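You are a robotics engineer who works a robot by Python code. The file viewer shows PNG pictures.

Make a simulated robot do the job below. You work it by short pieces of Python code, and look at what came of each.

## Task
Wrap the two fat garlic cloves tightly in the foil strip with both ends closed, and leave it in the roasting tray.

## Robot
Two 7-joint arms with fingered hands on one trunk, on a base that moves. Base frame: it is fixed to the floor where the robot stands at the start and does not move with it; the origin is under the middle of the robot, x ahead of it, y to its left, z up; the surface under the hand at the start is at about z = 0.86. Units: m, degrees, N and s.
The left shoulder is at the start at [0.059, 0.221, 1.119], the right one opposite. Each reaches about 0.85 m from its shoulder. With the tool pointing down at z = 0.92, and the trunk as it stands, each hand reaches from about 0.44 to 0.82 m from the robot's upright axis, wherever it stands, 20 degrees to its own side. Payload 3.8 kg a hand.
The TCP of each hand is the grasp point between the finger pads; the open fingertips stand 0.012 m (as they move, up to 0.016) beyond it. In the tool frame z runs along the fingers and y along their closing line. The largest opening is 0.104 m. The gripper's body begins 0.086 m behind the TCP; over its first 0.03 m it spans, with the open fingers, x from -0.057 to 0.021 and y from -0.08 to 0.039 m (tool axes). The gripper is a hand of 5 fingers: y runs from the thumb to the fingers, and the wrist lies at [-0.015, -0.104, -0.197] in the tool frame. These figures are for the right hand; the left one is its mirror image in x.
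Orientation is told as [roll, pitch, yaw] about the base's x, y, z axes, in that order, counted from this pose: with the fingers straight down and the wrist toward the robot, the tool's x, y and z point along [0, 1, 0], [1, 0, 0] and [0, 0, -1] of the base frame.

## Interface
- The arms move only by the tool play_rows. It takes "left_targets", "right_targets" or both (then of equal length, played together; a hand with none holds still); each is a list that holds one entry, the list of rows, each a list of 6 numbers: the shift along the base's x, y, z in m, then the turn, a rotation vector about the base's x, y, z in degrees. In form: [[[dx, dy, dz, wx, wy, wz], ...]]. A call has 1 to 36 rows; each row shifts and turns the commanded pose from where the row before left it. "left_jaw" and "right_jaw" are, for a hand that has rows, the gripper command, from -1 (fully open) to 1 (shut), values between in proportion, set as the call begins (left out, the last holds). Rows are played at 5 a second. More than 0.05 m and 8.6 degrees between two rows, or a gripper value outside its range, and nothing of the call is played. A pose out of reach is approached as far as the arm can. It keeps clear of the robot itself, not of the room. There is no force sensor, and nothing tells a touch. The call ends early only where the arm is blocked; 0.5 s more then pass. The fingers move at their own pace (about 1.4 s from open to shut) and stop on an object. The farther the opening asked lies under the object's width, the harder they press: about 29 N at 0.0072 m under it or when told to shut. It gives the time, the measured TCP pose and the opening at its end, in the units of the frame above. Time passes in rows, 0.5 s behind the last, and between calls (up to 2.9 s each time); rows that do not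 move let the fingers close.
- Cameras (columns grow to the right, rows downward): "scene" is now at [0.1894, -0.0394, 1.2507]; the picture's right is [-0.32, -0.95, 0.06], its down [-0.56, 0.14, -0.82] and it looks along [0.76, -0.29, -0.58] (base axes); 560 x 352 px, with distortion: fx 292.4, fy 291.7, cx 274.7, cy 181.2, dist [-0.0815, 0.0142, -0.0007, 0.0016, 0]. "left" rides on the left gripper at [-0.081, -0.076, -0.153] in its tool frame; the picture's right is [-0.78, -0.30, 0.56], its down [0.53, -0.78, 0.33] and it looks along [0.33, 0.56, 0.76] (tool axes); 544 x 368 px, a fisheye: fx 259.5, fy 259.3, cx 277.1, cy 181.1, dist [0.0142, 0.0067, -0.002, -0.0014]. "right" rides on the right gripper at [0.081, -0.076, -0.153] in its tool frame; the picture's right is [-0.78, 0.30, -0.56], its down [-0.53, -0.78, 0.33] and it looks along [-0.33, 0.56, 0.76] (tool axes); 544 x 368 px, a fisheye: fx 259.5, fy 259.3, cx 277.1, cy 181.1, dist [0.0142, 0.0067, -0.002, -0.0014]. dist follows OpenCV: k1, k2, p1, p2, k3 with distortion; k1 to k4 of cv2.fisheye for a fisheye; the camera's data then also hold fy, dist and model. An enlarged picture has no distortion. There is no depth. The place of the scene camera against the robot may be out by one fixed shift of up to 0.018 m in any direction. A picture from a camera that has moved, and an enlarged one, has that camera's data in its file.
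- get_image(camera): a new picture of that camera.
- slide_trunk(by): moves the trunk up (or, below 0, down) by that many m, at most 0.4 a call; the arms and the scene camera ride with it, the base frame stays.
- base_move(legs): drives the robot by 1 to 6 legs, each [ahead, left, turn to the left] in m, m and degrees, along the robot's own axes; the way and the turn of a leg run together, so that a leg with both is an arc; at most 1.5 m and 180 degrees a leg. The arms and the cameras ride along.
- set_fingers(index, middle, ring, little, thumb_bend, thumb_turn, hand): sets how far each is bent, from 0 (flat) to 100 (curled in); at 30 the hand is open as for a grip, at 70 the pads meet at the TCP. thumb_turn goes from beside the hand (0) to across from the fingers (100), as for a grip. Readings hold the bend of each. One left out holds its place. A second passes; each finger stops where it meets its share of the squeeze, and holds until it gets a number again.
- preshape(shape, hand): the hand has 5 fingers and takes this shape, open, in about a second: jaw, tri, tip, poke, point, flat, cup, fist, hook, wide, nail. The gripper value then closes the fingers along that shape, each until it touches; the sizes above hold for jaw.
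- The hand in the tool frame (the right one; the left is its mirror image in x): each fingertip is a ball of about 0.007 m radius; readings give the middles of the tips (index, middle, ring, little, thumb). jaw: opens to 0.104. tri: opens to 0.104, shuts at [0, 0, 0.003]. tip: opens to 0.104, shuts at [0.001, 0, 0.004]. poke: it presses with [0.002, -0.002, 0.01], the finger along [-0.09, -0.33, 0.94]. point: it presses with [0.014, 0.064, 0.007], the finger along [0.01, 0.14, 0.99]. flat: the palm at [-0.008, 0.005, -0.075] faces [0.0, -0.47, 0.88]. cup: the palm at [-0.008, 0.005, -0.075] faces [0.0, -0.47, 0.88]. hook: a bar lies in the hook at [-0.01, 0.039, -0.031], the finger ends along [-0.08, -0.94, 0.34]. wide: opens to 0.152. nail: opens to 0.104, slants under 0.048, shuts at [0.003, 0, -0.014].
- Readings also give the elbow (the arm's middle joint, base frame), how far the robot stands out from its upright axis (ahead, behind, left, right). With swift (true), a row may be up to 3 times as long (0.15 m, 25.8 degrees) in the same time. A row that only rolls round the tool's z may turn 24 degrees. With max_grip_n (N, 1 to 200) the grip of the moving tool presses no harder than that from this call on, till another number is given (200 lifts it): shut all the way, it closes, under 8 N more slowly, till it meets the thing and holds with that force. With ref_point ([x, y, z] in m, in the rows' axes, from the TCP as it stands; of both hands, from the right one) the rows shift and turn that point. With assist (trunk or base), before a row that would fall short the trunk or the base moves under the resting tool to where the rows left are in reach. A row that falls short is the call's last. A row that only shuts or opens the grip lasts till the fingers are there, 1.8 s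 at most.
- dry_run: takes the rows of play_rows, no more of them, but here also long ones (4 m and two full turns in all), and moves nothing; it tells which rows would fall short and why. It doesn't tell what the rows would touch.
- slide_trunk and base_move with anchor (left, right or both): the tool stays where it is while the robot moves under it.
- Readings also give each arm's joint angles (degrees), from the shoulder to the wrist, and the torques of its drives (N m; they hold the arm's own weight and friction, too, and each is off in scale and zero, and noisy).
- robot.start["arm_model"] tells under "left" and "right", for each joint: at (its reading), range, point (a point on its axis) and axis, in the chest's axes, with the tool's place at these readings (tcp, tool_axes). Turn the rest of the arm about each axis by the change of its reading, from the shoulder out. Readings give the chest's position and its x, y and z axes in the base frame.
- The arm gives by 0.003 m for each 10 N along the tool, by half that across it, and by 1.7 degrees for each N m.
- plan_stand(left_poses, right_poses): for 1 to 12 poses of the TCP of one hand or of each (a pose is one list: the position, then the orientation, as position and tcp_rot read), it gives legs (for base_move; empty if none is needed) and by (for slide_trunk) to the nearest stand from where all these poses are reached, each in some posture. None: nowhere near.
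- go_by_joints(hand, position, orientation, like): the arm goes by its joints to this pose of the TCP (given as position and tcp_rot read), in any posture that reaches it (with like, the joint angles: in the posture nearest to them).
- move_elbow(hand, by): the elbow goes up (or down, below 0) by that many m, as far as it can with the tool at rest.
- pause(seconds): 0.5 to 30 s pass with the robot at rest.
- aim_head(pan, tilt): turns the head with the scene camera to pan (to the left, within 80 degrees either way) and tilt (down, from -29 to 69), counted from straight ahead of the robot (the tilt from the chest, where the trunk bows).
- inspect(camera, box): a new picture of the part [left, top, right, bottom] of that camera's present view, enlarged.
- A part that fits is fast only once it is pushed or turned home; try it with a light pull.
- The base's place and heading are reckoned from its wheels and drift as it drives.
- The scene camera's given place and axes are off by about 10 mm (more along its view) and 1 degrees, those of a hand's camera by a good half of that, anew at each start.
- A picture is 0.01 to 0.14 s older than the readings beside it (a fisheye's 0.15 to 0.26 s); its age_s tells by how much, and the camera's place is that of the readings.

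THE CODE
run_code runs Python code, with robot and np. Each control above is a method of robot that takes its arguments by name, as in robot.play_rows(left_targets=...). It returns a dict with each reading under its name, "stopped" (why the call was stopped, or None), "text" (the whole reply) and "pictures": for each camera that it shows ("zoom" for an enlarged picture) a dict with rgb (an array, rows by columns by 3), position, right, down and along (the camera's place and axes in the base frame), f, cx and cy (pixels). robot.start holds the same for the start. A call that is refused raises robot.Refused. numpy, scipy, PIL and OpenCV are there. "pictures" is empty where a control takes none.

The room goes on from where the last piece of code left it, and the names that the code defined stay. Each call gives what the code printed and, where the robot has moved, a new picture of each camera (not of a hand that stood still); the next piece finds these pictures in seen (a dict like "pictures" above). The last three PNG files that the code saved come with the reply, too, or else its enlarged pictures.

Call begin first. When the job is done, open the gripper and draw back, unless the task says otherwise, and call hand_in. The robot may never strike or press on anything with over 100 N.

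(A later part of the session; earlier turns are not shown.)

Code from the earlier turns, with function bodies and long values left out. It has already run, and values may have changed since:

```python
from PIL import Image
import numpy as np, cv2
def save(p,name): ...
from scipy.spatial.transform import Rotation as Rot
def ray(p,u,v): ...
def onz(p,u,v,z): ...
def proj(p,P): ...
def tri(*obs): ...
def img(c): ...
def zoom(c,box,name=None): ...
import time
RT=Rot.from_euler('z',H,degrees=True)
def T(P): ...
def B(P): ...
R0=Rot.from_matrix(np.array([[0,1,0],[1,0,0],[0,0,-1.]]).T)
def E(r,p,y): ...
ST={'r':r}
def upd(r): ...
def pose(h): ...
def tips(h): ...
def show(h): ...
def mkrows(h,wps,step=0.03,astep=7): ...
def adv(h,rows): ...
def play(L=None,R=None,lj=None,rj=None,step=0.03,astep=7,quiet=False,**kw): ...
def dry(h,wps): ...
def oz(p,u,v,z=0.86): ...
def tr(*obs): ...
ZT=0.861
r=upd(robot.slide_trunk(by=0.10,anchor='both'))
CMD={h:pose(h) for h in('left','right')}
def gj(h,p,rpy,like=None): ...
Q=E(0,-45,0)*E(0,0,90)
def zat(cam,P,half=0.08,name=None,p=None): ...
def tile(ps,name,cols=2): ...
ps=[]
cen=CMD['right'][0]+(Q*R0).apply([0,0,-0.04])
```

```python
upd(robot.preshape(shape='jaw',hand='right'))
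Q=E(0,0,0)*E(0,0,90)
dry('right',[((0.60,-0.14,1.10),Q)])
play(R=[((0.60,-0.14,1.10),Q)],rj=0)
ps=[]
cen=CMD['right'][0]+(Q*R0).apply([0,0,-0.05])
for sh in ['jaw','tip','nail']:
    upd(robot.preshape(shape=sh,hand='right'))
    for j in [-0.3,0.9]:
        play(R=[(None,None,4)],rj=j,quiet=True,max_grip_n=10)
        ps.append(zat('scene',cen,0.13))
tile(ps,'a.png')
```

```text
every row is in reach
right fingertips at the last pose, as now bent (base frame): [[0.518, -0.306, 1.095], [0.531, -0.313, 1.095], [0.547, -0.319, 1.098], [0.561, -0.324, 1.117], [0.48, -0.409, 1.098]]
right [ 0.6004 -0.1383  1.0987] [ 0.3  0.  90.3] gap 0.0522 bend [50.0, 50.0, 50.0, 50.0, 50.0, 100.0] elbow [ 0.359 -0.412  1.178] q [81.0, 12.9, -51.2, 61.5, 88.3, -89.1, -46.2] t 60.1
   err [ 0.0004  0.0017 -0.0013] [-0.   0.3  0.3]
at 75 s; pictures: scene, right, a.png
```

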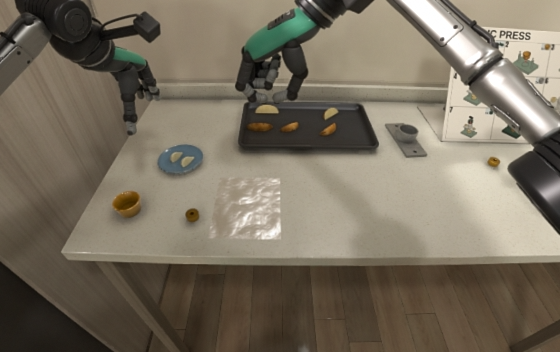

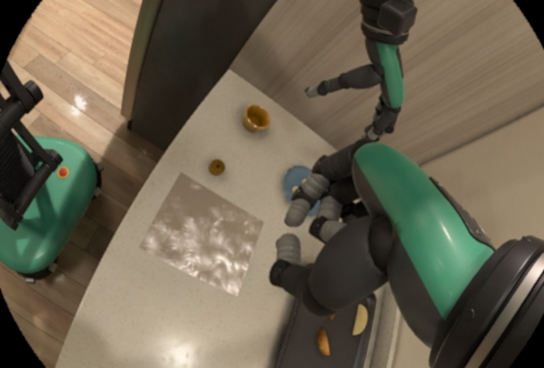

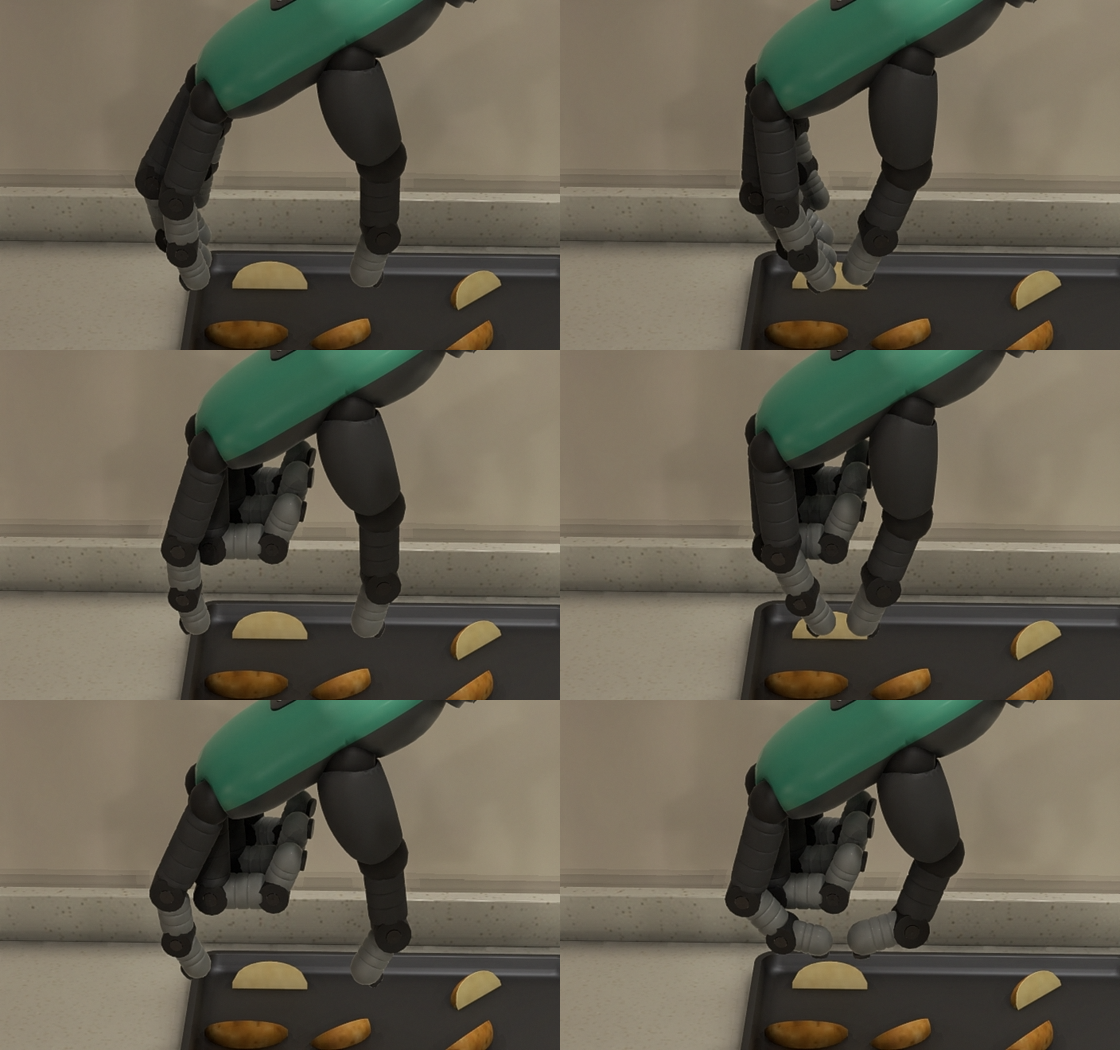

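```python
upd(robot.preshape(shape='jaw',hand='right'))
play(R=[((0.61,-0.12,0.98),(0,0,60)),((0.61,-0.11,0.885),(0,0,60))],rj=-0.3,max_grip_n=200)
def mark(p,pts,col=(255,0,0),rad=3):
    im=p['rgb'].copy() if isinstance(p,dict) else p
    for c in proj(p,B(pts)): cv2.circle(im,(int(round(c[0])),int(round(c[1]))),rad,col,1)
    return im
z1=zat('scene',(0.61,-0.09,0.87),0.14)
z2=zat('right',(0.61,-0.11,0.88),0.09)
z3=zat('left',(0.61,-0.11,0.88),0.10)
tp=tips('right');print(tp)
tile([mark(z1,tp),mark(z2,tp),mark(z3,tp)],'a.png')
```

```text
right [ 0.6104 -0.107   0.8855] [ 0.   0.  60.1] gap 0.0684 bend [44.0, 44.0, 44.0, 45.0, 44.0, 99.0] elbow [ 0.32  -0.424  1.083] q [60.9, 15.6, -62.5, 69.2, 65.1, -57.5, -17.8] t 78.6
   err [0.0004 0.003  0.0005] [0.  0.  0.1]
[[ 0.6251 -0.0684  0.881 ]
 [ 0.6404 -0.0774  0.8821]
 [ 0.6542 -0.0834  0.8852]
 [ 0.6671 -0.0925  0.8973]
 [ 0.5891 -0.1426  0.8822]]
at 79 s; pictures: scene, right, a.png
```

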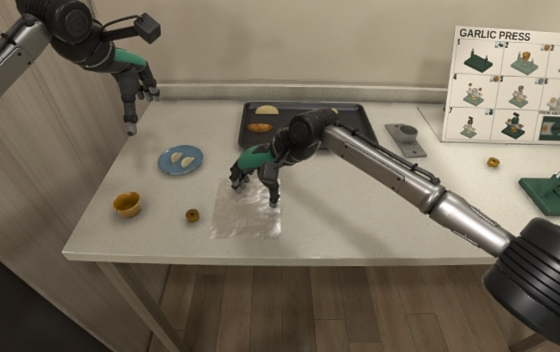

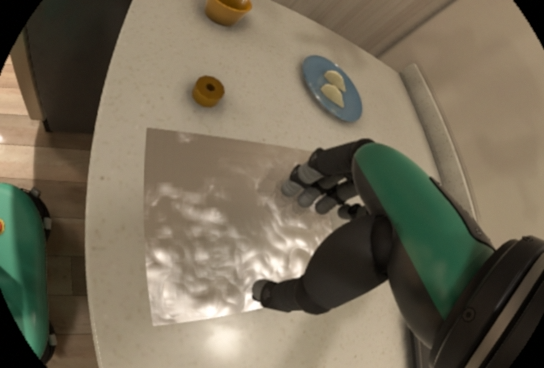

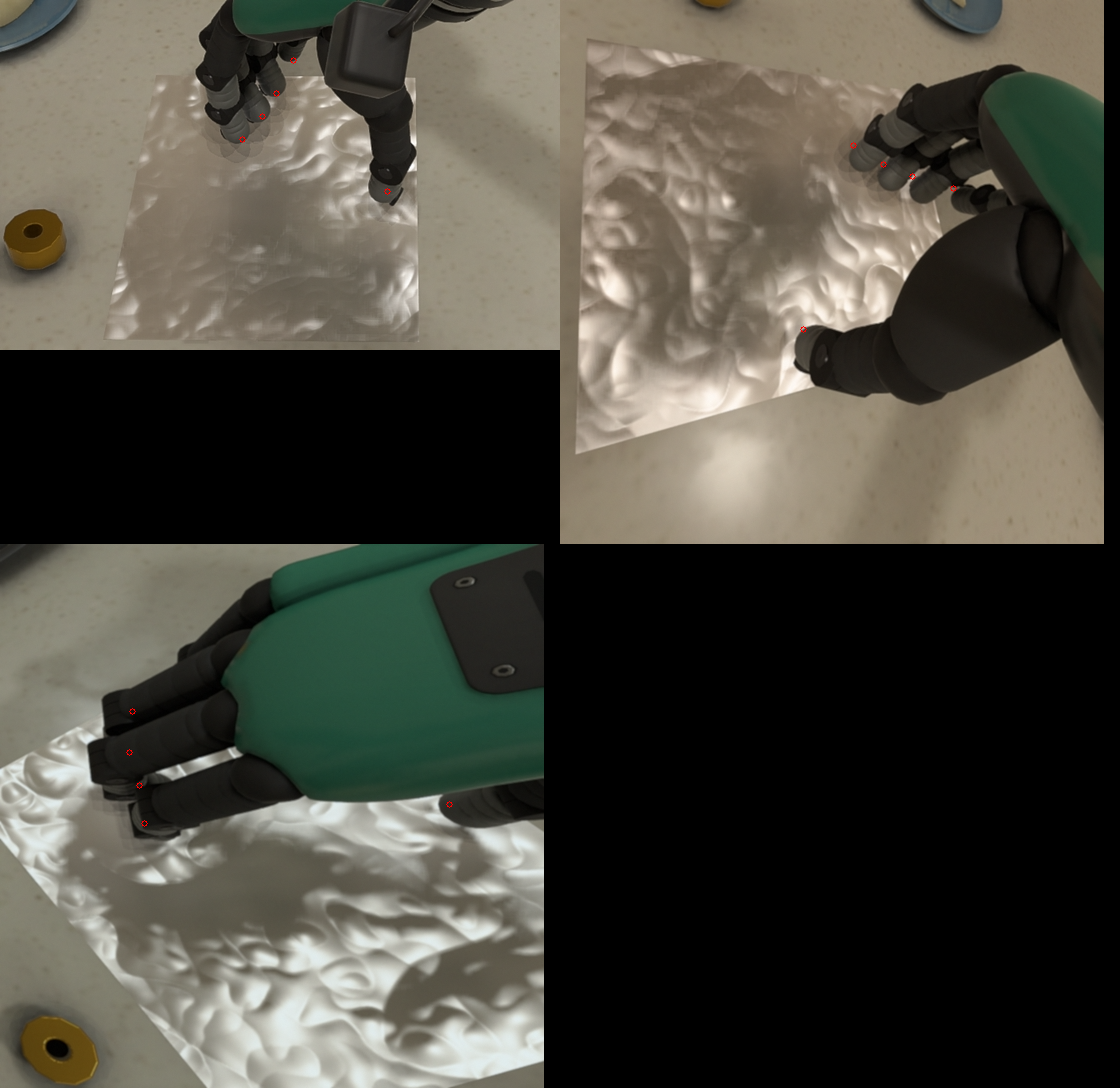

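```python
import pickle
def toolpose(h):
    r=ST['r']; return np.array(r[h+'_position']), E(*r[h+'_tcp_rot'])*R0
CAL=[]
spots=[(0.54,-0.22),(0.65,-0.23),(0.75,-0.12),(0.68,0.03),(0.53,0.06)]
def grab(cam):
    p=img(cam)
    for s in spots:
        P=(*s,ZT); c=proj(p,B(P))[0]; Hh,W=p['rgb'].shape[:2]
        if not(30<c[0]<W-30 and 30<c[1]<Hh-30): continue
        z=zat(cam,P,0.075,p=p); CAL.append(dict(cam=cam,z=z,base={k:p[k] for k in('position','right','down','along')},spot=s))
play(R=[((0.58,-0.16,0.98),(0,0,60))],quiet=True)
for P,rp in [((0.58,-0.30,0.97),(0,0,0)),((0.66,-0.25,1.0),(0,0,35)),((0.72,-0.2,0.98),(0,0,70)),((0.68,-0.2,1.02),(0,-20,20)),((0.62,-0.35,0.98),(0,10,10))]:
    play(R=[(P,rp)],quiet=True); upd(robot.pause(seconds=0.6)); grab('right')
play(R=[((0.62,-0.45,1.05),(0,0,20))],quiet=True)
for P,rp in [((0.66,0.08,1.0),(0,0,0)),((0.68,0.0,1.0),(0,0,-35)),((0.72,-0.05,0.98),(0,0,-65)),((0.68,-0.05,1.02),(0,-20,-15)),((0.64,0.08,1.05),(0,0,-10))]:
    play(L=[(P,rp)]); upd(robot.pause(seconds=0.6)); grab('left')
grab('scene')
print(len(CAL))
def rect(z,u0=0.45,u1=0.85,v0=-0.35,v1=0.15,res=0.0005,zz=None):
    us=np.arange(u1,u0,-res);vs=np.arange(v1,v0,-res)
    U,V=np.meshgrid(us,vs,indexing='ij')
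    P=B(np.stack([U.ravel(),V.ravel(),np.full(U.size,zz or ZT)],1))-z['position']
    d=P@z['along']; x=(P@z['right'])/d*z['f']+z['cx']; y=(P@z['down'])/d*z.get('fy',z['f'])+z['cy']
    return cv2.remap(z['rgb'],x.reshape(U.shape).astype('f4'),y.reshape(U.shape).astype('f4'),cv2.INTER_LINEAR)
tile([cv2.resize(rect(CAL[i]['z']),None,fx=.6,fy=.6) for i in (0,5,len(CAL)-8,len(CAL)-5)],'a.png')
print(CAL[0]['z'].keys())
```

```text
left [0.6589 0.081  1.0013] [ 0.   0.1 -0.1] gap 0.1036 bend [30.0, 30.0, 30.0, 30.0, 30.0, 97.0] elbow [0.274 0.24  1.103] q [57.3, 38.9, -41.9, 88.5, 41.1, -77.8, 30.5] t 94.9
   err [-0.0011  0.001   0.0013] [ 0.   0.1 -0.1]
left [0.6796 0.0002 1.0027] [  0.2  -0.4 -35. ] gap 0.1036 bend [30.0, 30.0, 30.0, 30.0, 30.0, 97.0] elbow [0.311 0.195 1.11 ] q [63.5, 28.9, -43.3, 73.5, 59.2, -71.3, -8.0] t 97.0
   err [-0.0004  0.0002  0.0027] [-0.1 -0.4  0. ]
left [ 0.7198 -0.0485  0.9798] [  0.   -0.2 -64.8] gap 0.1036 bend [30.0, 30.0, 30.0, 30.0, 30.0, 97.0] elbow [0.357 0.083 1.181] q [80.8, 5.6, -42.0, 21.5, 73.8, -72.8, -60.5] t 99.3
   err [-0.0002  0.0015 -0.0002] [-0.2 -0.1  0.2]
left [ 0.6802 -0.0492  1.0214] [  0.1 -20.3 -14.6] gap 0.1036 bend [30.0, 30.0, 30.0, 30.0, 30.0, 97.0] elbow [0.278 0.199 1.061] q [50.9, 29.2, -41.7, 95.6, 26.3, -61.2, 29.4] t 102.0
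   err [0.0002 0.0008 0.0014] [ 0.  -0.3  0.4]
left [0.64   0.0807 1.0505] [  0.1   0.  -10.2] gap 0.1036 bend [30.0, 30.0, 30.0, 30.0, 30.0, 97.0] elbow [0.274 0.246 1.11 ] q [58.2, 40.0, -35.5, 92.4, 48.2, -82.6, 19.2] t 104.2
   err [0.     0.0007 0.0005] [ 0.1 -0.  -0.2]
41
dict_keys(['position', 'right', 'down', 'along', 'f', 'cx', 'cy', 'age_s', 'rgb'])
at 105 s; pictures: scene, right, left, a.png
```

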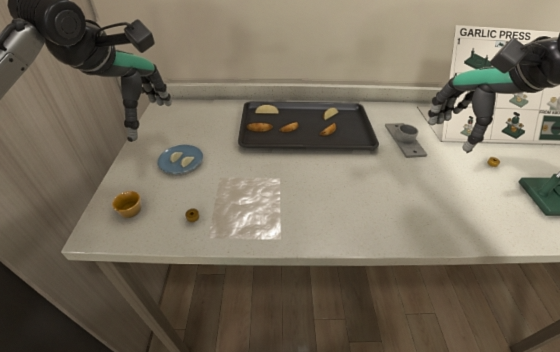

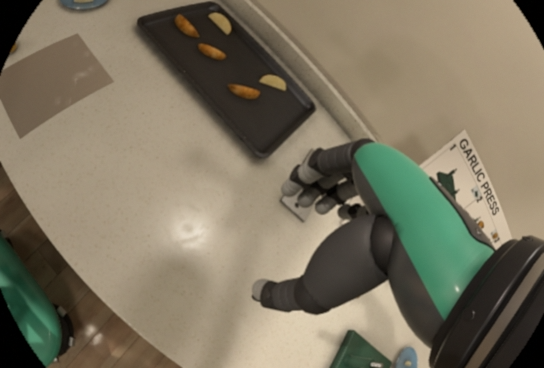

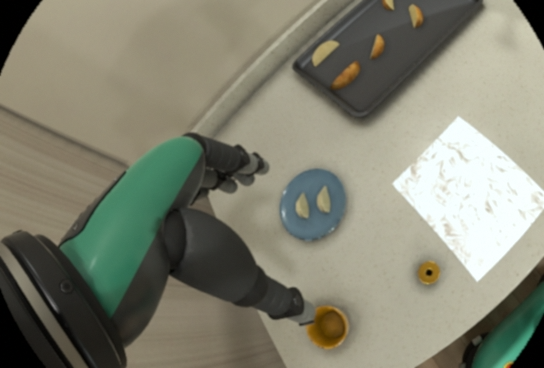

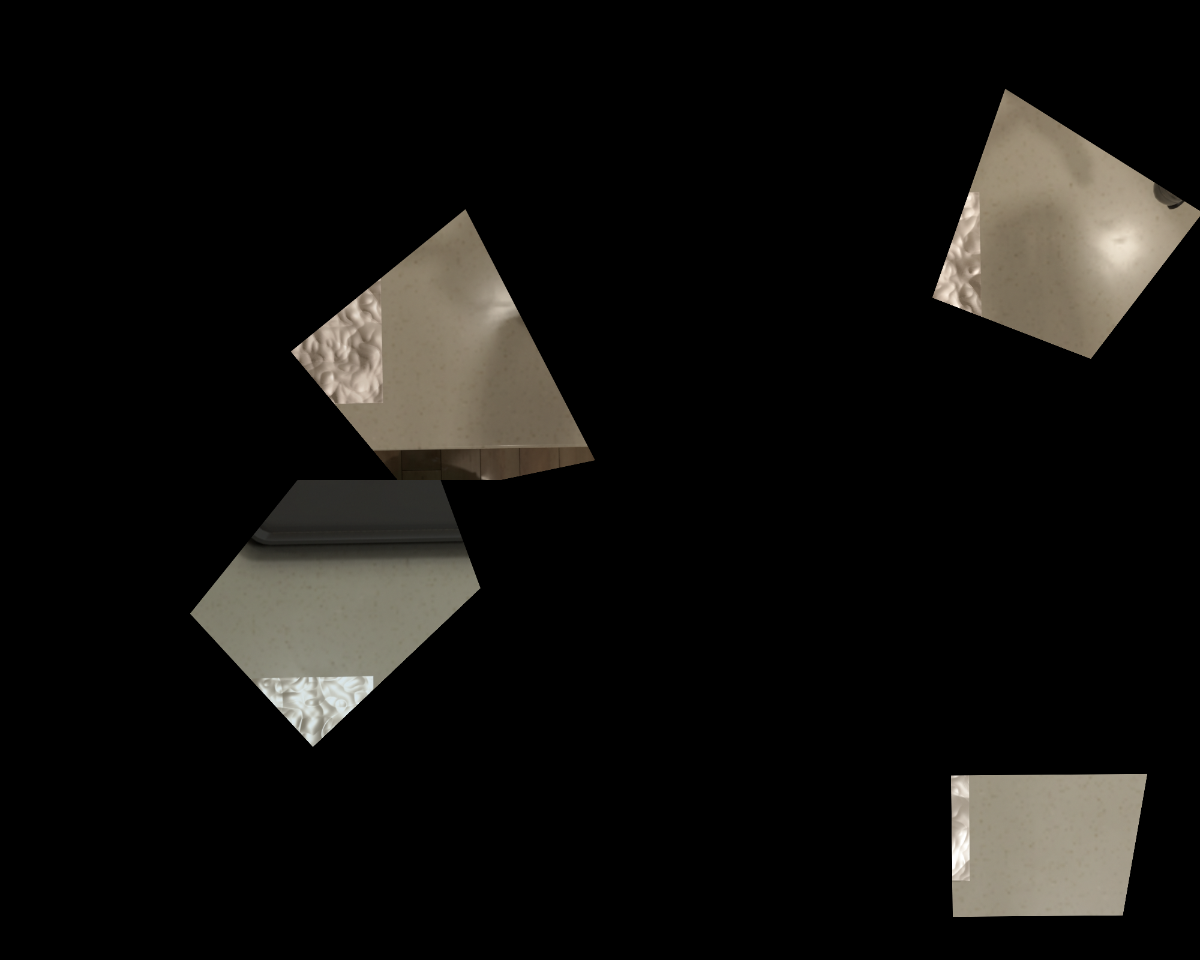

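```python
from scipy.optimize import least_squares
t0=time.time()
res=0.0005;u1=0.85;v1=0.15
def hp(im):
    g=im.astype('f4').mean(2); m=cv2.erode((g>60).astype('u1'),np.ones((9,9)))
    l=np.log(g+1); h=cv2.GaussianBlur(l,(0,0),1.2)-cv2.GaussianBlur(l,(0,0),5)
    bad=cv2.dilate((np.abs(h)>0.06).astype('u1'),np.ones((11,11)))
    U=u1-np.arange(g.shape[0])*res; V=v1-np.arange(g.shape[1])*res
    foil=((U>0.51)&(U<0.71))[:,None]&((V>-0.165)&(V<-0.002))[None]
    off=((U<0.485)|(U>0.80))[:,None]&(V<9)[None]
    m=(m>0)&(bad==0)&~foil&~off
    return np.where(m,h,0).astype('f4'),m
HP=[hp(rect(c['z'])) for c in CAL]
M=[];w=32;s=30
for i in range(len(CAL)):
  for j in range(i+1,len(CAL)):
    if np.allclose(CAL[i]['z']['position'],CAL[j]['z']['position']): continue
    a,ma=HP[i];b,mb=HP[j]
    if (ma&mb).sum()<6000: continue
    for y in range(w+s,a.shape[0]-w-s,50):
      for x in range(w+s,a.shape[1]-w-s,50):
        if ma[y-w:y+w,x-w:x+w].mean()<0.95 or mb[y-w:y+w,x-w:x+w].mean()<0.9: continue
        cc=cv2.matchTemplate(b[y-w-s:y+w+s,x-w-s:x+w+s],a[y-w:y+w,x-w:x+w],cv2.TM_CCOEFF_NORMED)
        _,mx,_,(dx,dy)=cv2.minMaxLoc(cc)
        if mx>0.55: M.append((i,j,(u1-y*res,v1-x*res,ZT),(u1-(y+dy-s)*res,v1-(x+dx-s)*res,ZT)))
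print(len(M),time.time()-t0)
cams=['scene','left','right']
def Cm(b): return np.stack([b['right'],b['down'],b['along']],1)
I=np.array([m[0] for m in M]);J=np.array([m[1] for m in M]);PA=B([m[2] for m in M]);PB=B([m[3] for m in M])
O=np.array([c['base']['position'] for c in CAL]);CC=np.array([Cm(c['base']) for c in CAL]);K=np.array([cams.index(c['cam']) for c in CAL])
def corr(x,idx,P):
    x=x[:18].reshape(3,6);Rs=Rot.from_rotvec(x[:,3:]).as_matrix()
    C=CC[idx];d=np.einsum('nji,nj->ni',C,P-O[idx]);d=np.einsum('nij,nj->ni',Rs[K[idx]],d);d=np.einsum('nij,nj->ni',C,d)
    o=O[idx]+np.einsum('nij,nj->ni',C,x[K[idx],:3])
    return o+d*((ZT-o[:,2])/d[:,2])[:,None]
def f(x):
    e=(corr(x,I,PA)-corr(x,J,PB))[:,:2].ravel()/0.001
    return np.r_[e,3*x/np.array([.01,.01,.01,.017,.017,.017]+[.006,.006,.006,.01,.01,.01]*2)]
print('before',np.median(np.abs(f(np.zeros(18))[:-18])))
sol=least_squares(f,np.zeros(18),loss='soft_l1',x_scale=0.01)
print('after',np.median(np.abs(sol.fun[:-18])),np.percentile(np.abs(sol.fun[:-18]),90));X=sol.x.reshape(3,6);print(X[:,:3],np.degrees(X[:,3:]))
from collections import Counter
print(Counter((K[i],K[j]) for i,j in zip(I,J)))
```

```text
1821 21.4979567527771
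before 3.7824440612240218
after 0.4915447642414028 1.227696695508912
[[ 0.0031 -0.0031  0.0202]
 [ 0.0013 -0.0028  0.0065]
 [-0.0026 -0.0049  0.0023]] [[-0.5669 -0.1644 -0.9356]
 [-0.3267  0.0941  0.262 ]
 [ 0.1814 -0.7221  0.3418]]
Counter({(np.int64(2), np.int64(1)): 825, (np.int64(2), np.int64(2)): 455, (np.int64(1), np.int64(1)): 257, (np.int64(2), np.int64(0)): 154, (np.int64(1), np.int64(0)): 130})
at 105 s; pictures: none, as the robot has not moved
```

```python
def fix(p,cam,base=None):
    base=base or p; C=Cm(base); x=X[cams.index(cam)]
    Rw=C@Rot.from_rotvec(x[3:]).as_matrix()@C.T
    q=dict(p); q['position']=np.array(p['position'])+C@x[:3]
    for k in('right','down','along'): q[k]=Rw@np.array(p[k])
    return q
def raw(c): return robot.get_image(camera=c)['pictures'][c]
def img(c): return fix(raw(c),c)
def zat(cam,P,half=0.08,name=None):
    b=raw(cam);p=fix(b,cam); c=proj(p,B(P))[0]; d=np.linalg.norm(B(P)-p['position']); w=half/d*p['f']
    Hh,W=p['rgb'].shape[:2]; hh=w*Hh/W if cam=='scene' else w
    box=[max(0,c[0]-w),max(0,c[1]-hh),min(W,c[0]+w),min(Hh,c[1]+hh)]
    if box[2]-box[0]<10 or box[3]-box[1]<10: return p
    z=fix(zoom(cam,box),cam,b)
    if name: save(z,name)
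    return z
def mark(p,pts,col=(255,0,0),rad=4,im=None):
    im=p['rgb'].copy() if im is None else im
    for c in proj(p,B(pts)): cv2.circle(im,(int(round(c[0])),int(round(c[1]))),rad,col,2)
    return im
def topview(z,c,half=0.12,zz=None,res=0.0004):
    im=rect(z,c[0]-half,c[0]+half,c[1]-half,c[1]+half,res,zz).copy()
    for u in np.arange(np.ceil((c[0]-half)/0.02)*0.02,c[0]+half,0.02):
        y=int((c[0]+half-u)/res); cv2.line(im,(0,y),(8,y),(255,255,0),1); cv2.putText(im,'%.2f'%u,(10,y+4),0,0.38,(255,255,0),1)
        for v in np.arange(np.ceil((c[1]-half)/0.02)*0.02,c[1]+half,0.02):
            x=int((c[1]+half-v)/res); cv2.circle(im,(x,y),1,(255,0,0),-1)
    for v in np.arange(np.ceil((c[1]-half)/0.02)*0.02,c[1]+half,0.02):
        x=int((c[1]+half-v)/res); cv2.line(im,(x,0),(x,8),(255,255,0),1); cv2.putText(im,'%.2f'%v,(x-18,20),0,0.38,(255,255,0),1)
    return im
z0=zat('scene',(0.59,-0.07,ZT),0.2)
Image.fromarray(topview(z0,(0.59,-0.07),0.15)).save('b.png')
play(R=[((0.61,-0.12,0.98),(0,0,50)),((0.61,-0.105,0.885),(0,0,50))],rj=-0.3)
upd(robot.pause(seconds=0.5))
tp=tips('right');print(tp)
tile([mark(zat(c,(0.61,-0.10,0.88),0.07),tp) for c in cams],'a.png',3)
```

```text
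right [ 0.6053 -0.1057  0.8852] [ 0.   0.4 47.8] gap 0.0684 bend [44.0, 44.0, 44.0, 45.0, 44.0, 99.0] elbow [ 0.311 -0.425  1.066] q [57.0, 15.4, -59.8, 75.5, 50.5, -59.7, 0.9] t 108.5
   err [-0.0047 -0.0007  0.0002] [-0.3  0.3 -2.2]
[[ 0.6278 -0.0704  0.8808]
 [ 0.6408 -0.0824  0.8819]
 [ 0.6531 -0.0912  0.885 ]
 [ 0.6638 -0.1028  0.8971]
 [ 0.5768 -0.1352  0.8824]]
at 109 s; pictures: scene, right, b.png, a.png
```

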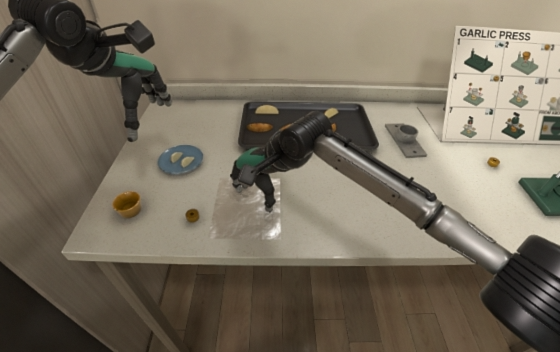

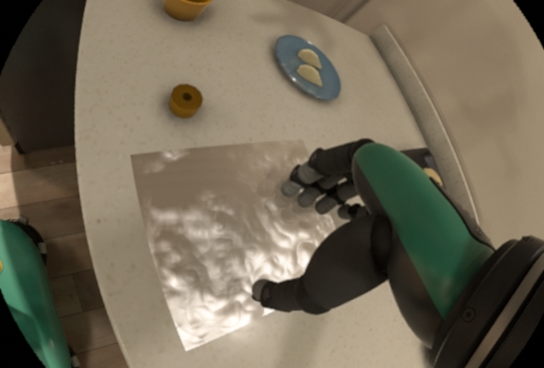

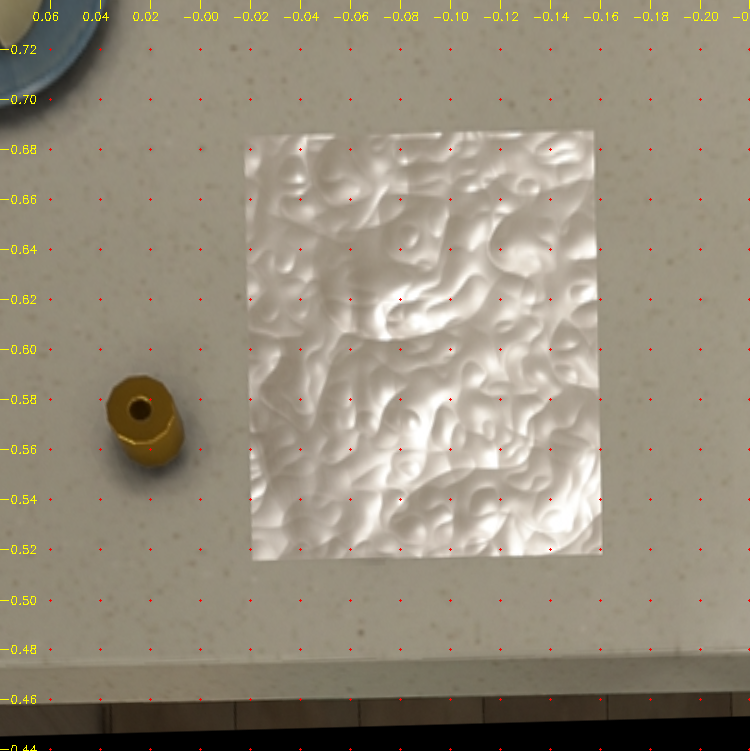

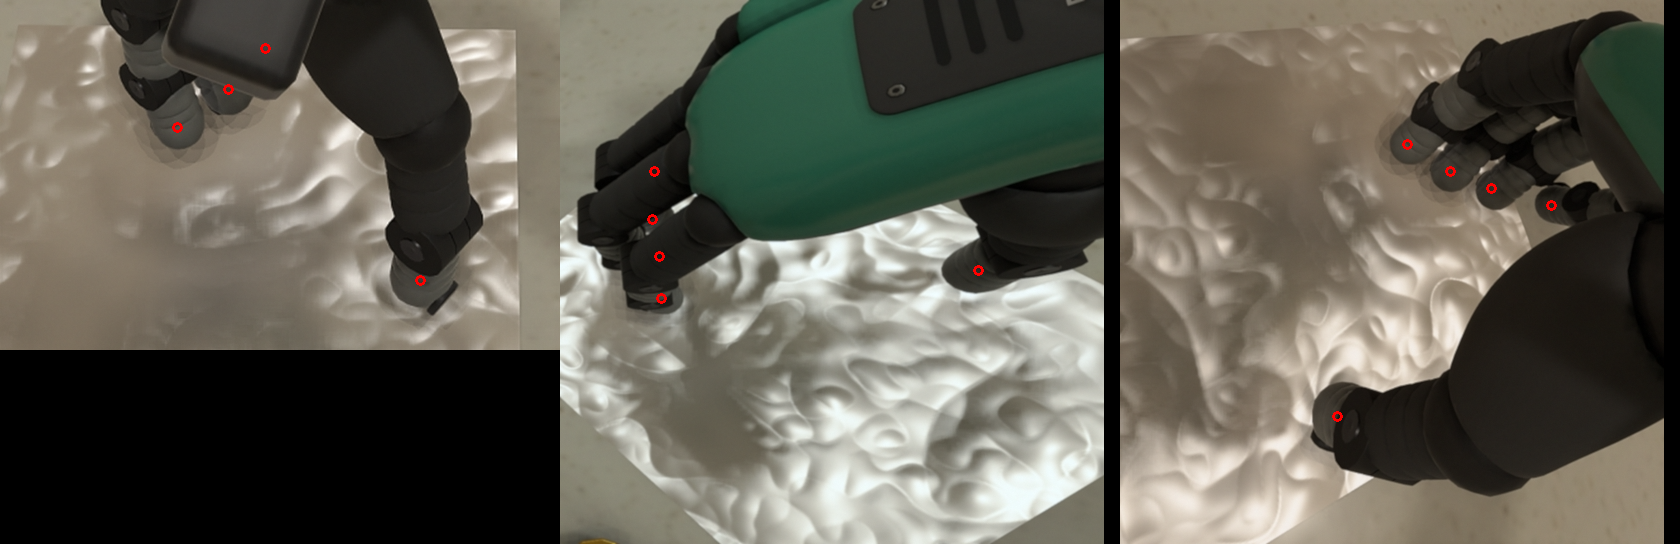

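```python
def sync(h):
    upd(robot.pause(seconds=0.6)); print('sync',h,pose(h)[0]-CMD[h][0]); CMD[h]=pose(h)
print(ST['r']['text'][:200])
sync('right')
play(R=[((0.605,-0.10,0.878),(0,0,50))])
for z in (0.875,0.873,0.871):
    t0=time.time();r=play(R=[((0.605,-0.10,z),None),(None,None,1)],quiet=True)
    print(z,pose('right')[0]-CMD['right'][0],tips('right')[:,2],r['right_joint torques'],time.time()-t0)
play(R=[((0.605,-0.13,0.871),None)],step=0.006)
def look(P,half=0.1,name='a.png',cs=('scene','left','right'),cols=3):
    zs={c:zat(c,P,half*(1.4 if c=='scene' else 1)) for c in cs}
    tile([zs[c] for c in cs],name,cols); return zs
Z=look((0.605,-0.11,0.87),0.11)
```

```text
time_s: 109.0
left_position: [0.623, -0.1685, 1.0503]
left_tcp_rot: [0.1, 0.0, -32.5]
left_finger_gap: 0.1036
left_shape: jaw
left_bend: [30.0, 30.0, 30.0, 30.0, 30.0, 97.0]
left_fingertips: [[-0.0055
sync right [-0.0048 -0.      0.0007]
right [ 0.6061 -0.1006  0.8766] [ 0.  -0.5 49.9] gap 0.0684 bend [44.0, 44.0, 44.0, 45.0, 44.0, 99.0] elbow [ 0.311 -0.419  1.063] q [56.5, 14.9, -60.0, 74.0, 51.8, -57.8, -2.3] t 110.2
   err [ 0.0011 -0.0006 -0.0014] [ 0.4 -0.3 -0.1]
0.875 [ 0.0006  0.0001 -0.0003] [0.8706 0.8717 0.8748 0.8869 0.871 ] [12.59, 0.26, 5.85, 6.51, 0.11, 0.57, 0.05] 1.3287382125854492
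0.873 [ 0.0024 -0.      0.0001] [0.869  0.8701 0.8732 0.8853 0.8694] [12.57, 0.39, 5.65, 6.31, 0.11, 0.44, 0.08] 1.2785253524780273
0.871 [ 0.0008 -0.0009  0.0009] [0.8678 0.8689 0.872  0.8841 0.8682] [12.88, 0.4, 5.79, 5.59, 0.24, 0.38, -0.06] 1.3505985736846924
right [ 0.6051 -0.1312  0.8718] [ 0.  -0.6 49.9] gap 0.0659 bend [44.0, 44.0, 44.0, 45.0, 46.0, 99.0] elbow [ 0.304 -0.439  1.057] q [54.7, 19.2, -58.7, 76.8, 53.5, -57.4, -4.7] t 113.4
   err [ 0.0001 -0.0012  0.0008] [ 0.5 -0.4 -0.1]
at 113 s; pictures: scene, right, a.png
```

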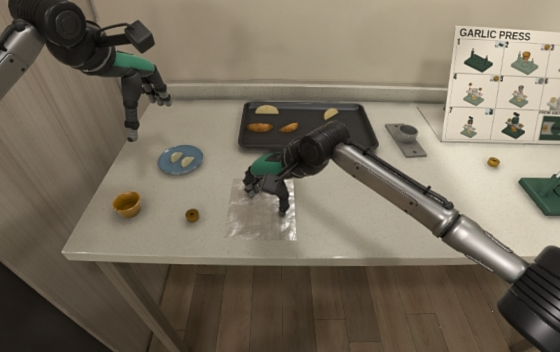

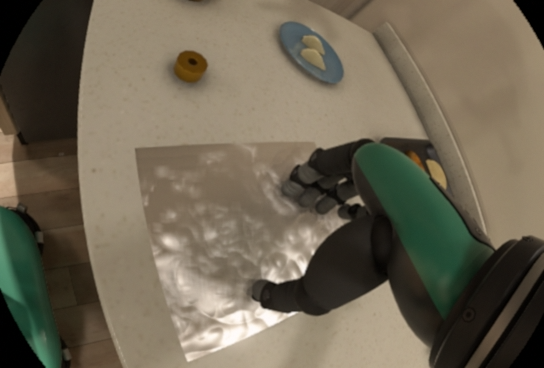

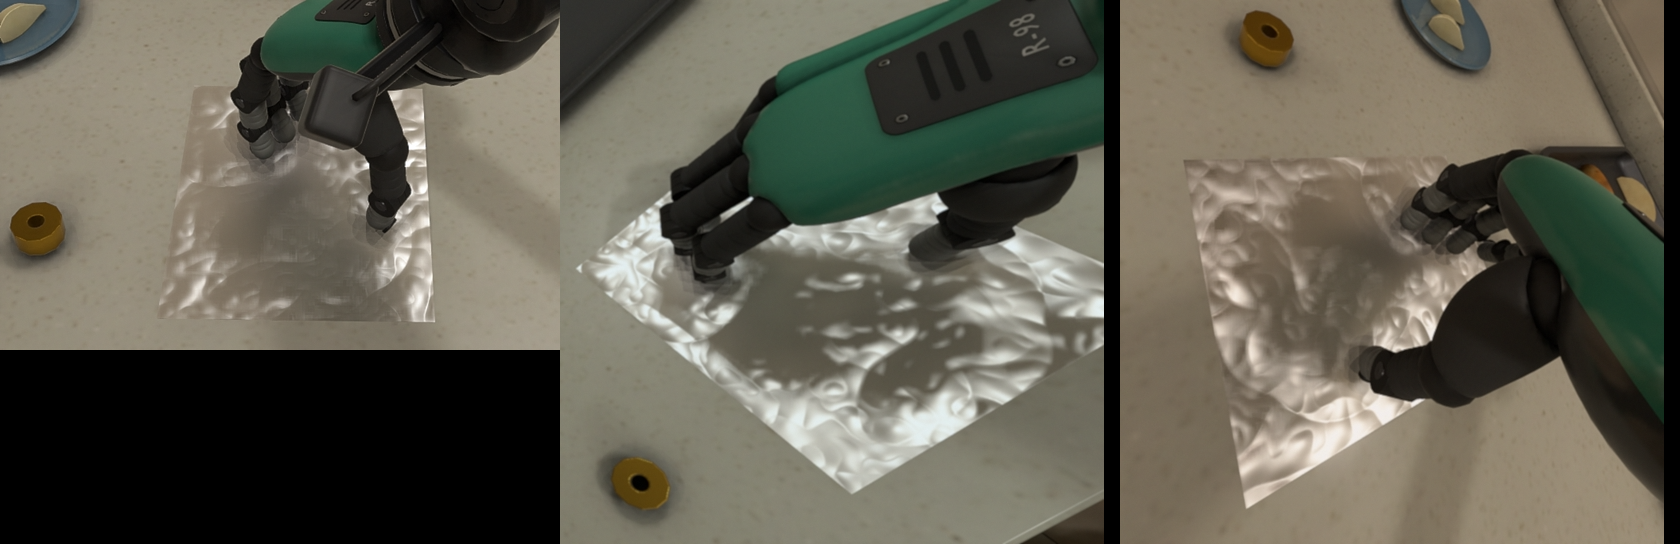

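```python
play(R=[((0.605,-0.131,0.872),None),((0.535,-0.17,0.872),None)],step=0.008)
play(R=[((0.535,-0.17,0.90),None,3),((0.56,-0.36,0.96),(0,0,30))])
z0=zat('scene',(0.53,-0.16,ZT),0.17)
Image.fromarray(topview(z0,(0.53,-0.16),0.12)).save('b.png')
Z=look((0.53,-0.16,0.87),0.12)
dry('left',[((0.508,-0.16,0.95),(0,0,-90)),((0.508,-0.16,0.872),(0,0,-90))])
```

```text
right [ 0.5351 -0.171   0.8731] [ 0.4 -0.3 50.2] gap 0.0691 bend [44.0, 44.0, 44.0, 45.0, 44.0, 99.0] elbow [ 0.259 -0.508  1.048] q [46.5, 33.0, -57.2, 98.7, 51.3, -59.8, 2.3] t 116.2
   err [ 0.0001 -0.001   0.0011] [0.5 0.1 0.2]
right [ 0.5627 -0.3619  0.9614] [ 0.1 -0.5 30. ] gap 0.0692 bend [44.0, 44.0, 44.0, 45.0, 44.0, 99.0] elbow [ 0.207 -0.606  1.109] q [45.3, 57.7, -42.6, 107.6, 63.0, -63.2, 8.8] t 118.7
   err [ 0.0027 -0.0019  0.0014] [ 0.3 -0.4  0. ]
every row is in reach
left fingertips at the last pose, as now bent (base frame): [[0.381, -0.391, 0.87], [0.397, -0.399, 0.869], [0.412, -0.406, 0.873], [0.427, -0.409, 0.892], [0.431, -0.285, 0.871]]
at 119 s; pictures: scene, right, b.png, a.png
```

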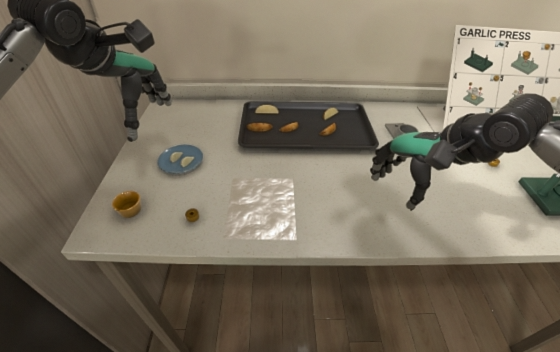

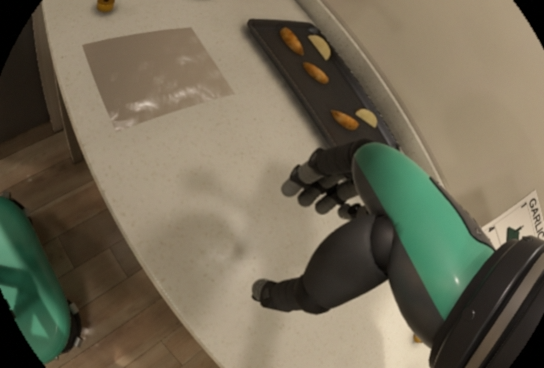

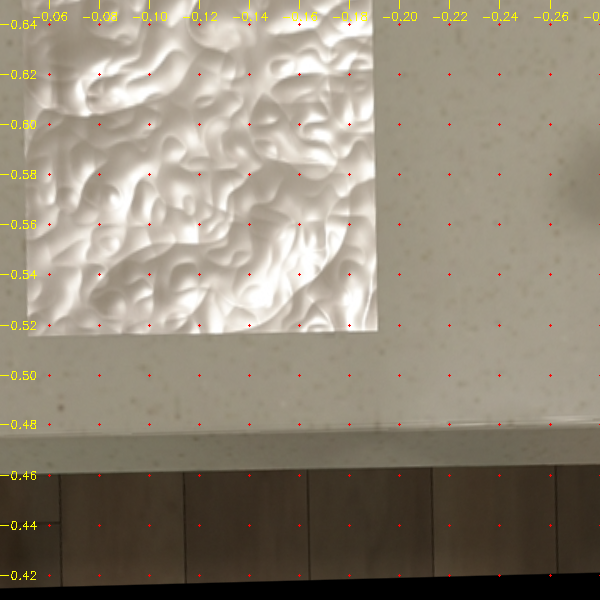

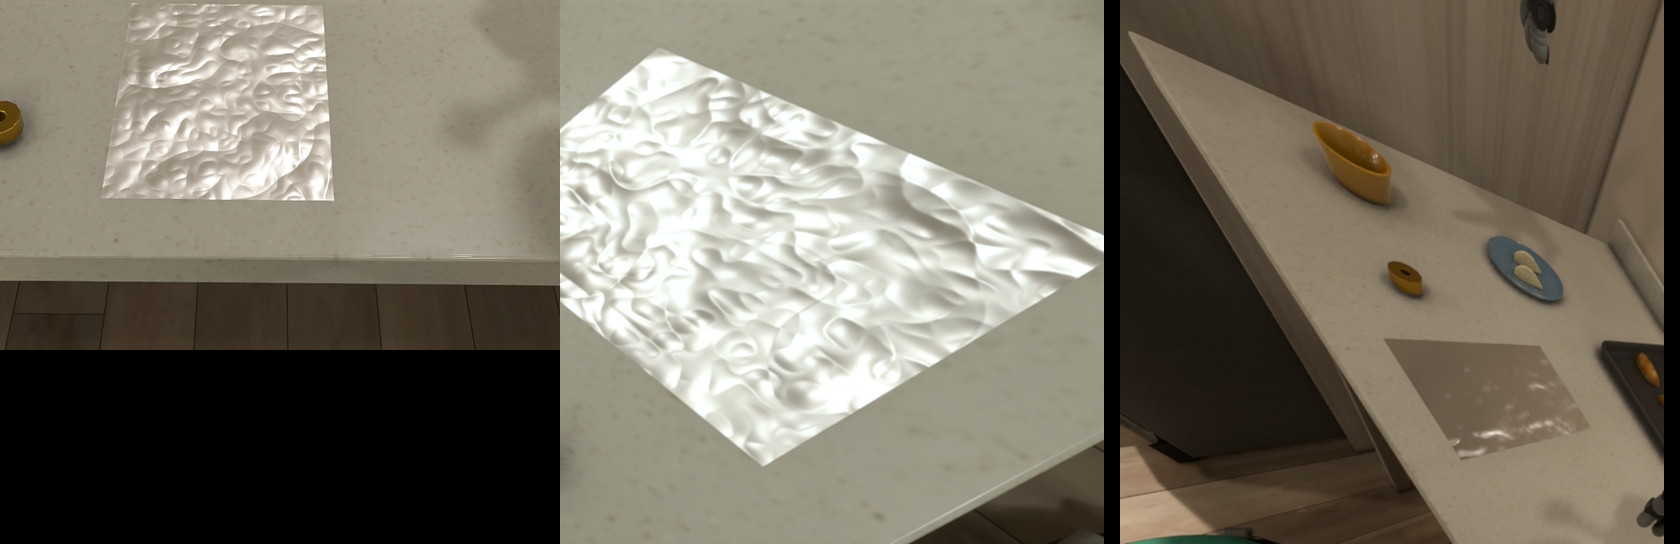

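```python
play(R=[((0.61,-0.125,0.90),(0,0,50))],quiet=True)
play(R=[((0.61,-0.125,0.876),None,3),((0.61,-0.125,0.8705),None,3),(None,None,1)])
print(tips('right')[:,2])
play(R=[((0.575,-0.145,0.8705),None)],step=0.006)
print(tips('right')[:,2])
Z=look((0.56,-0.14,0.87),0.12)
```

```text
right [ 0.612  -0.1264  0.8723] [ 0.1 -0.3 50. ] gap 0.0692 bend [44.0, 44.0, 44.0, 45.0, 44.0, 99.0] elbow [ 0.306 -0.435  1.06 ] q [55.3, 17.4, -58.2, 74.1, 54.0, -57.6, -6.1] t 122.4
   err [ 0.002  -0.0014  0.0018] [ 0.3 -0.1  0. ]
[0.868  0.8689 0.8722 0.8842 0.8694]
right [ 0.5752 -0.1459  0.8725] [ 0.1 -0.3 50. ] gap 0.0693 bend [44.0, 44.0, 44.0, 45.0, 43.0, 99.0] elbow [ 0.291 -0.47   1.056] q [51.6, 25.0, -59.0, 86.4, 52.5, -58.5, -0.9] t 124.2
   err [ 0.0002 -0.0009  0.002 ] [ 0.3 -0.1  0. ]
[0.8682 0.8691 0.8724 0.8844 0.8696]
at 124 s; pictures: scene, right, a.png
```

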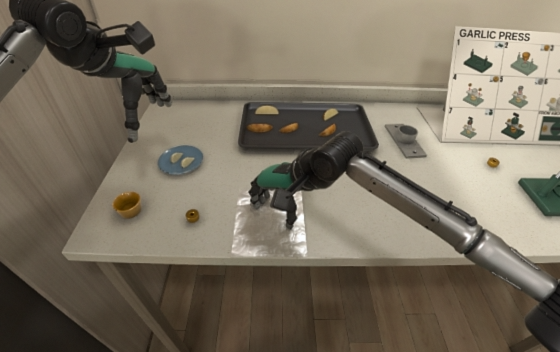

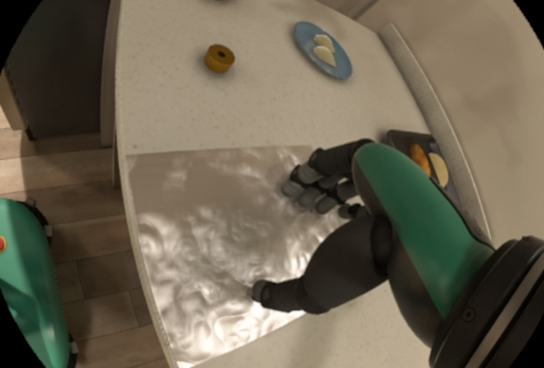

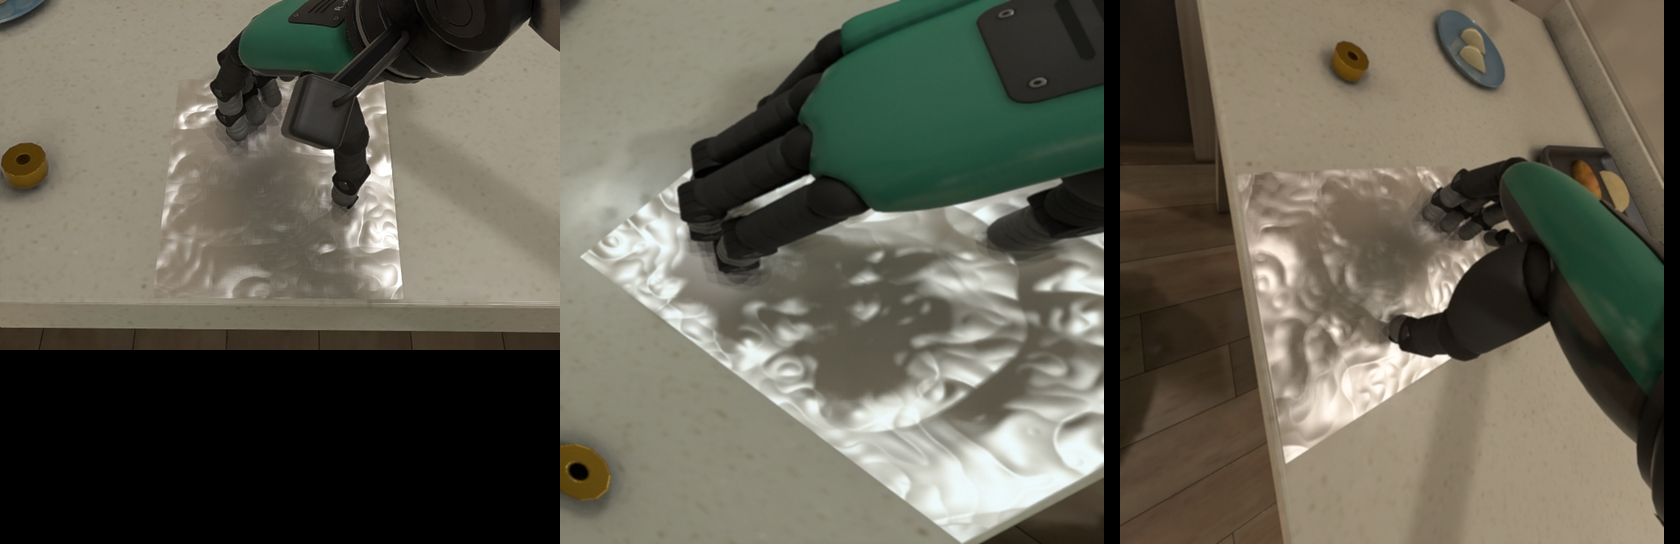

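```python
play(R=[((0.540,-0.165,0.8705),None)],step=0.006)
play(R=[((0.540,-0.165,0.90),None,3),((0.54,-0.36,0.96),(0,0,30))])
z0=zat('scene',(0.53,-0.16,ZT),0.17)
Image.fromarray(topview(z0,(0.53,-0.16),0.12)).save('b.png')
Z=look((0.53,-0.16,0.87),0.12)
```

```text
right [ 0.541  -0.1658  0.8719] [ 0.1 -0.3 50. ] gap 0.0694 bend [44.0, 44.0, 44.0, 45.0, 43.0, 99.0] elbow [ 0.267 -0.5    1.049] q [47.5, 31.7, -58.2, 97.0, 51.0, -59.3, 2.7] t 126.1
   err [ 0.001  -0.0008  0.0014] [ 0.3 -0.1  0. ]
right [ 0.5415 -0.3604  0.9617] [ 0.3 -0.4 30. ] gap 0.0693 bend [44.0, 44.0, 44.0, 45.0, 43.0, 99.0] elbow [ 0.194 -0.617  1.122] q [43.6, 61.6, -42.8, 112.7, 63.2, -61.9, 12.0] t 128.5
   err [ 0.0015 -0.0004  0.0017] [ 0.5 -0.2  0. ]
at 129 s; pictures: scene, right, b.png, a.png
```

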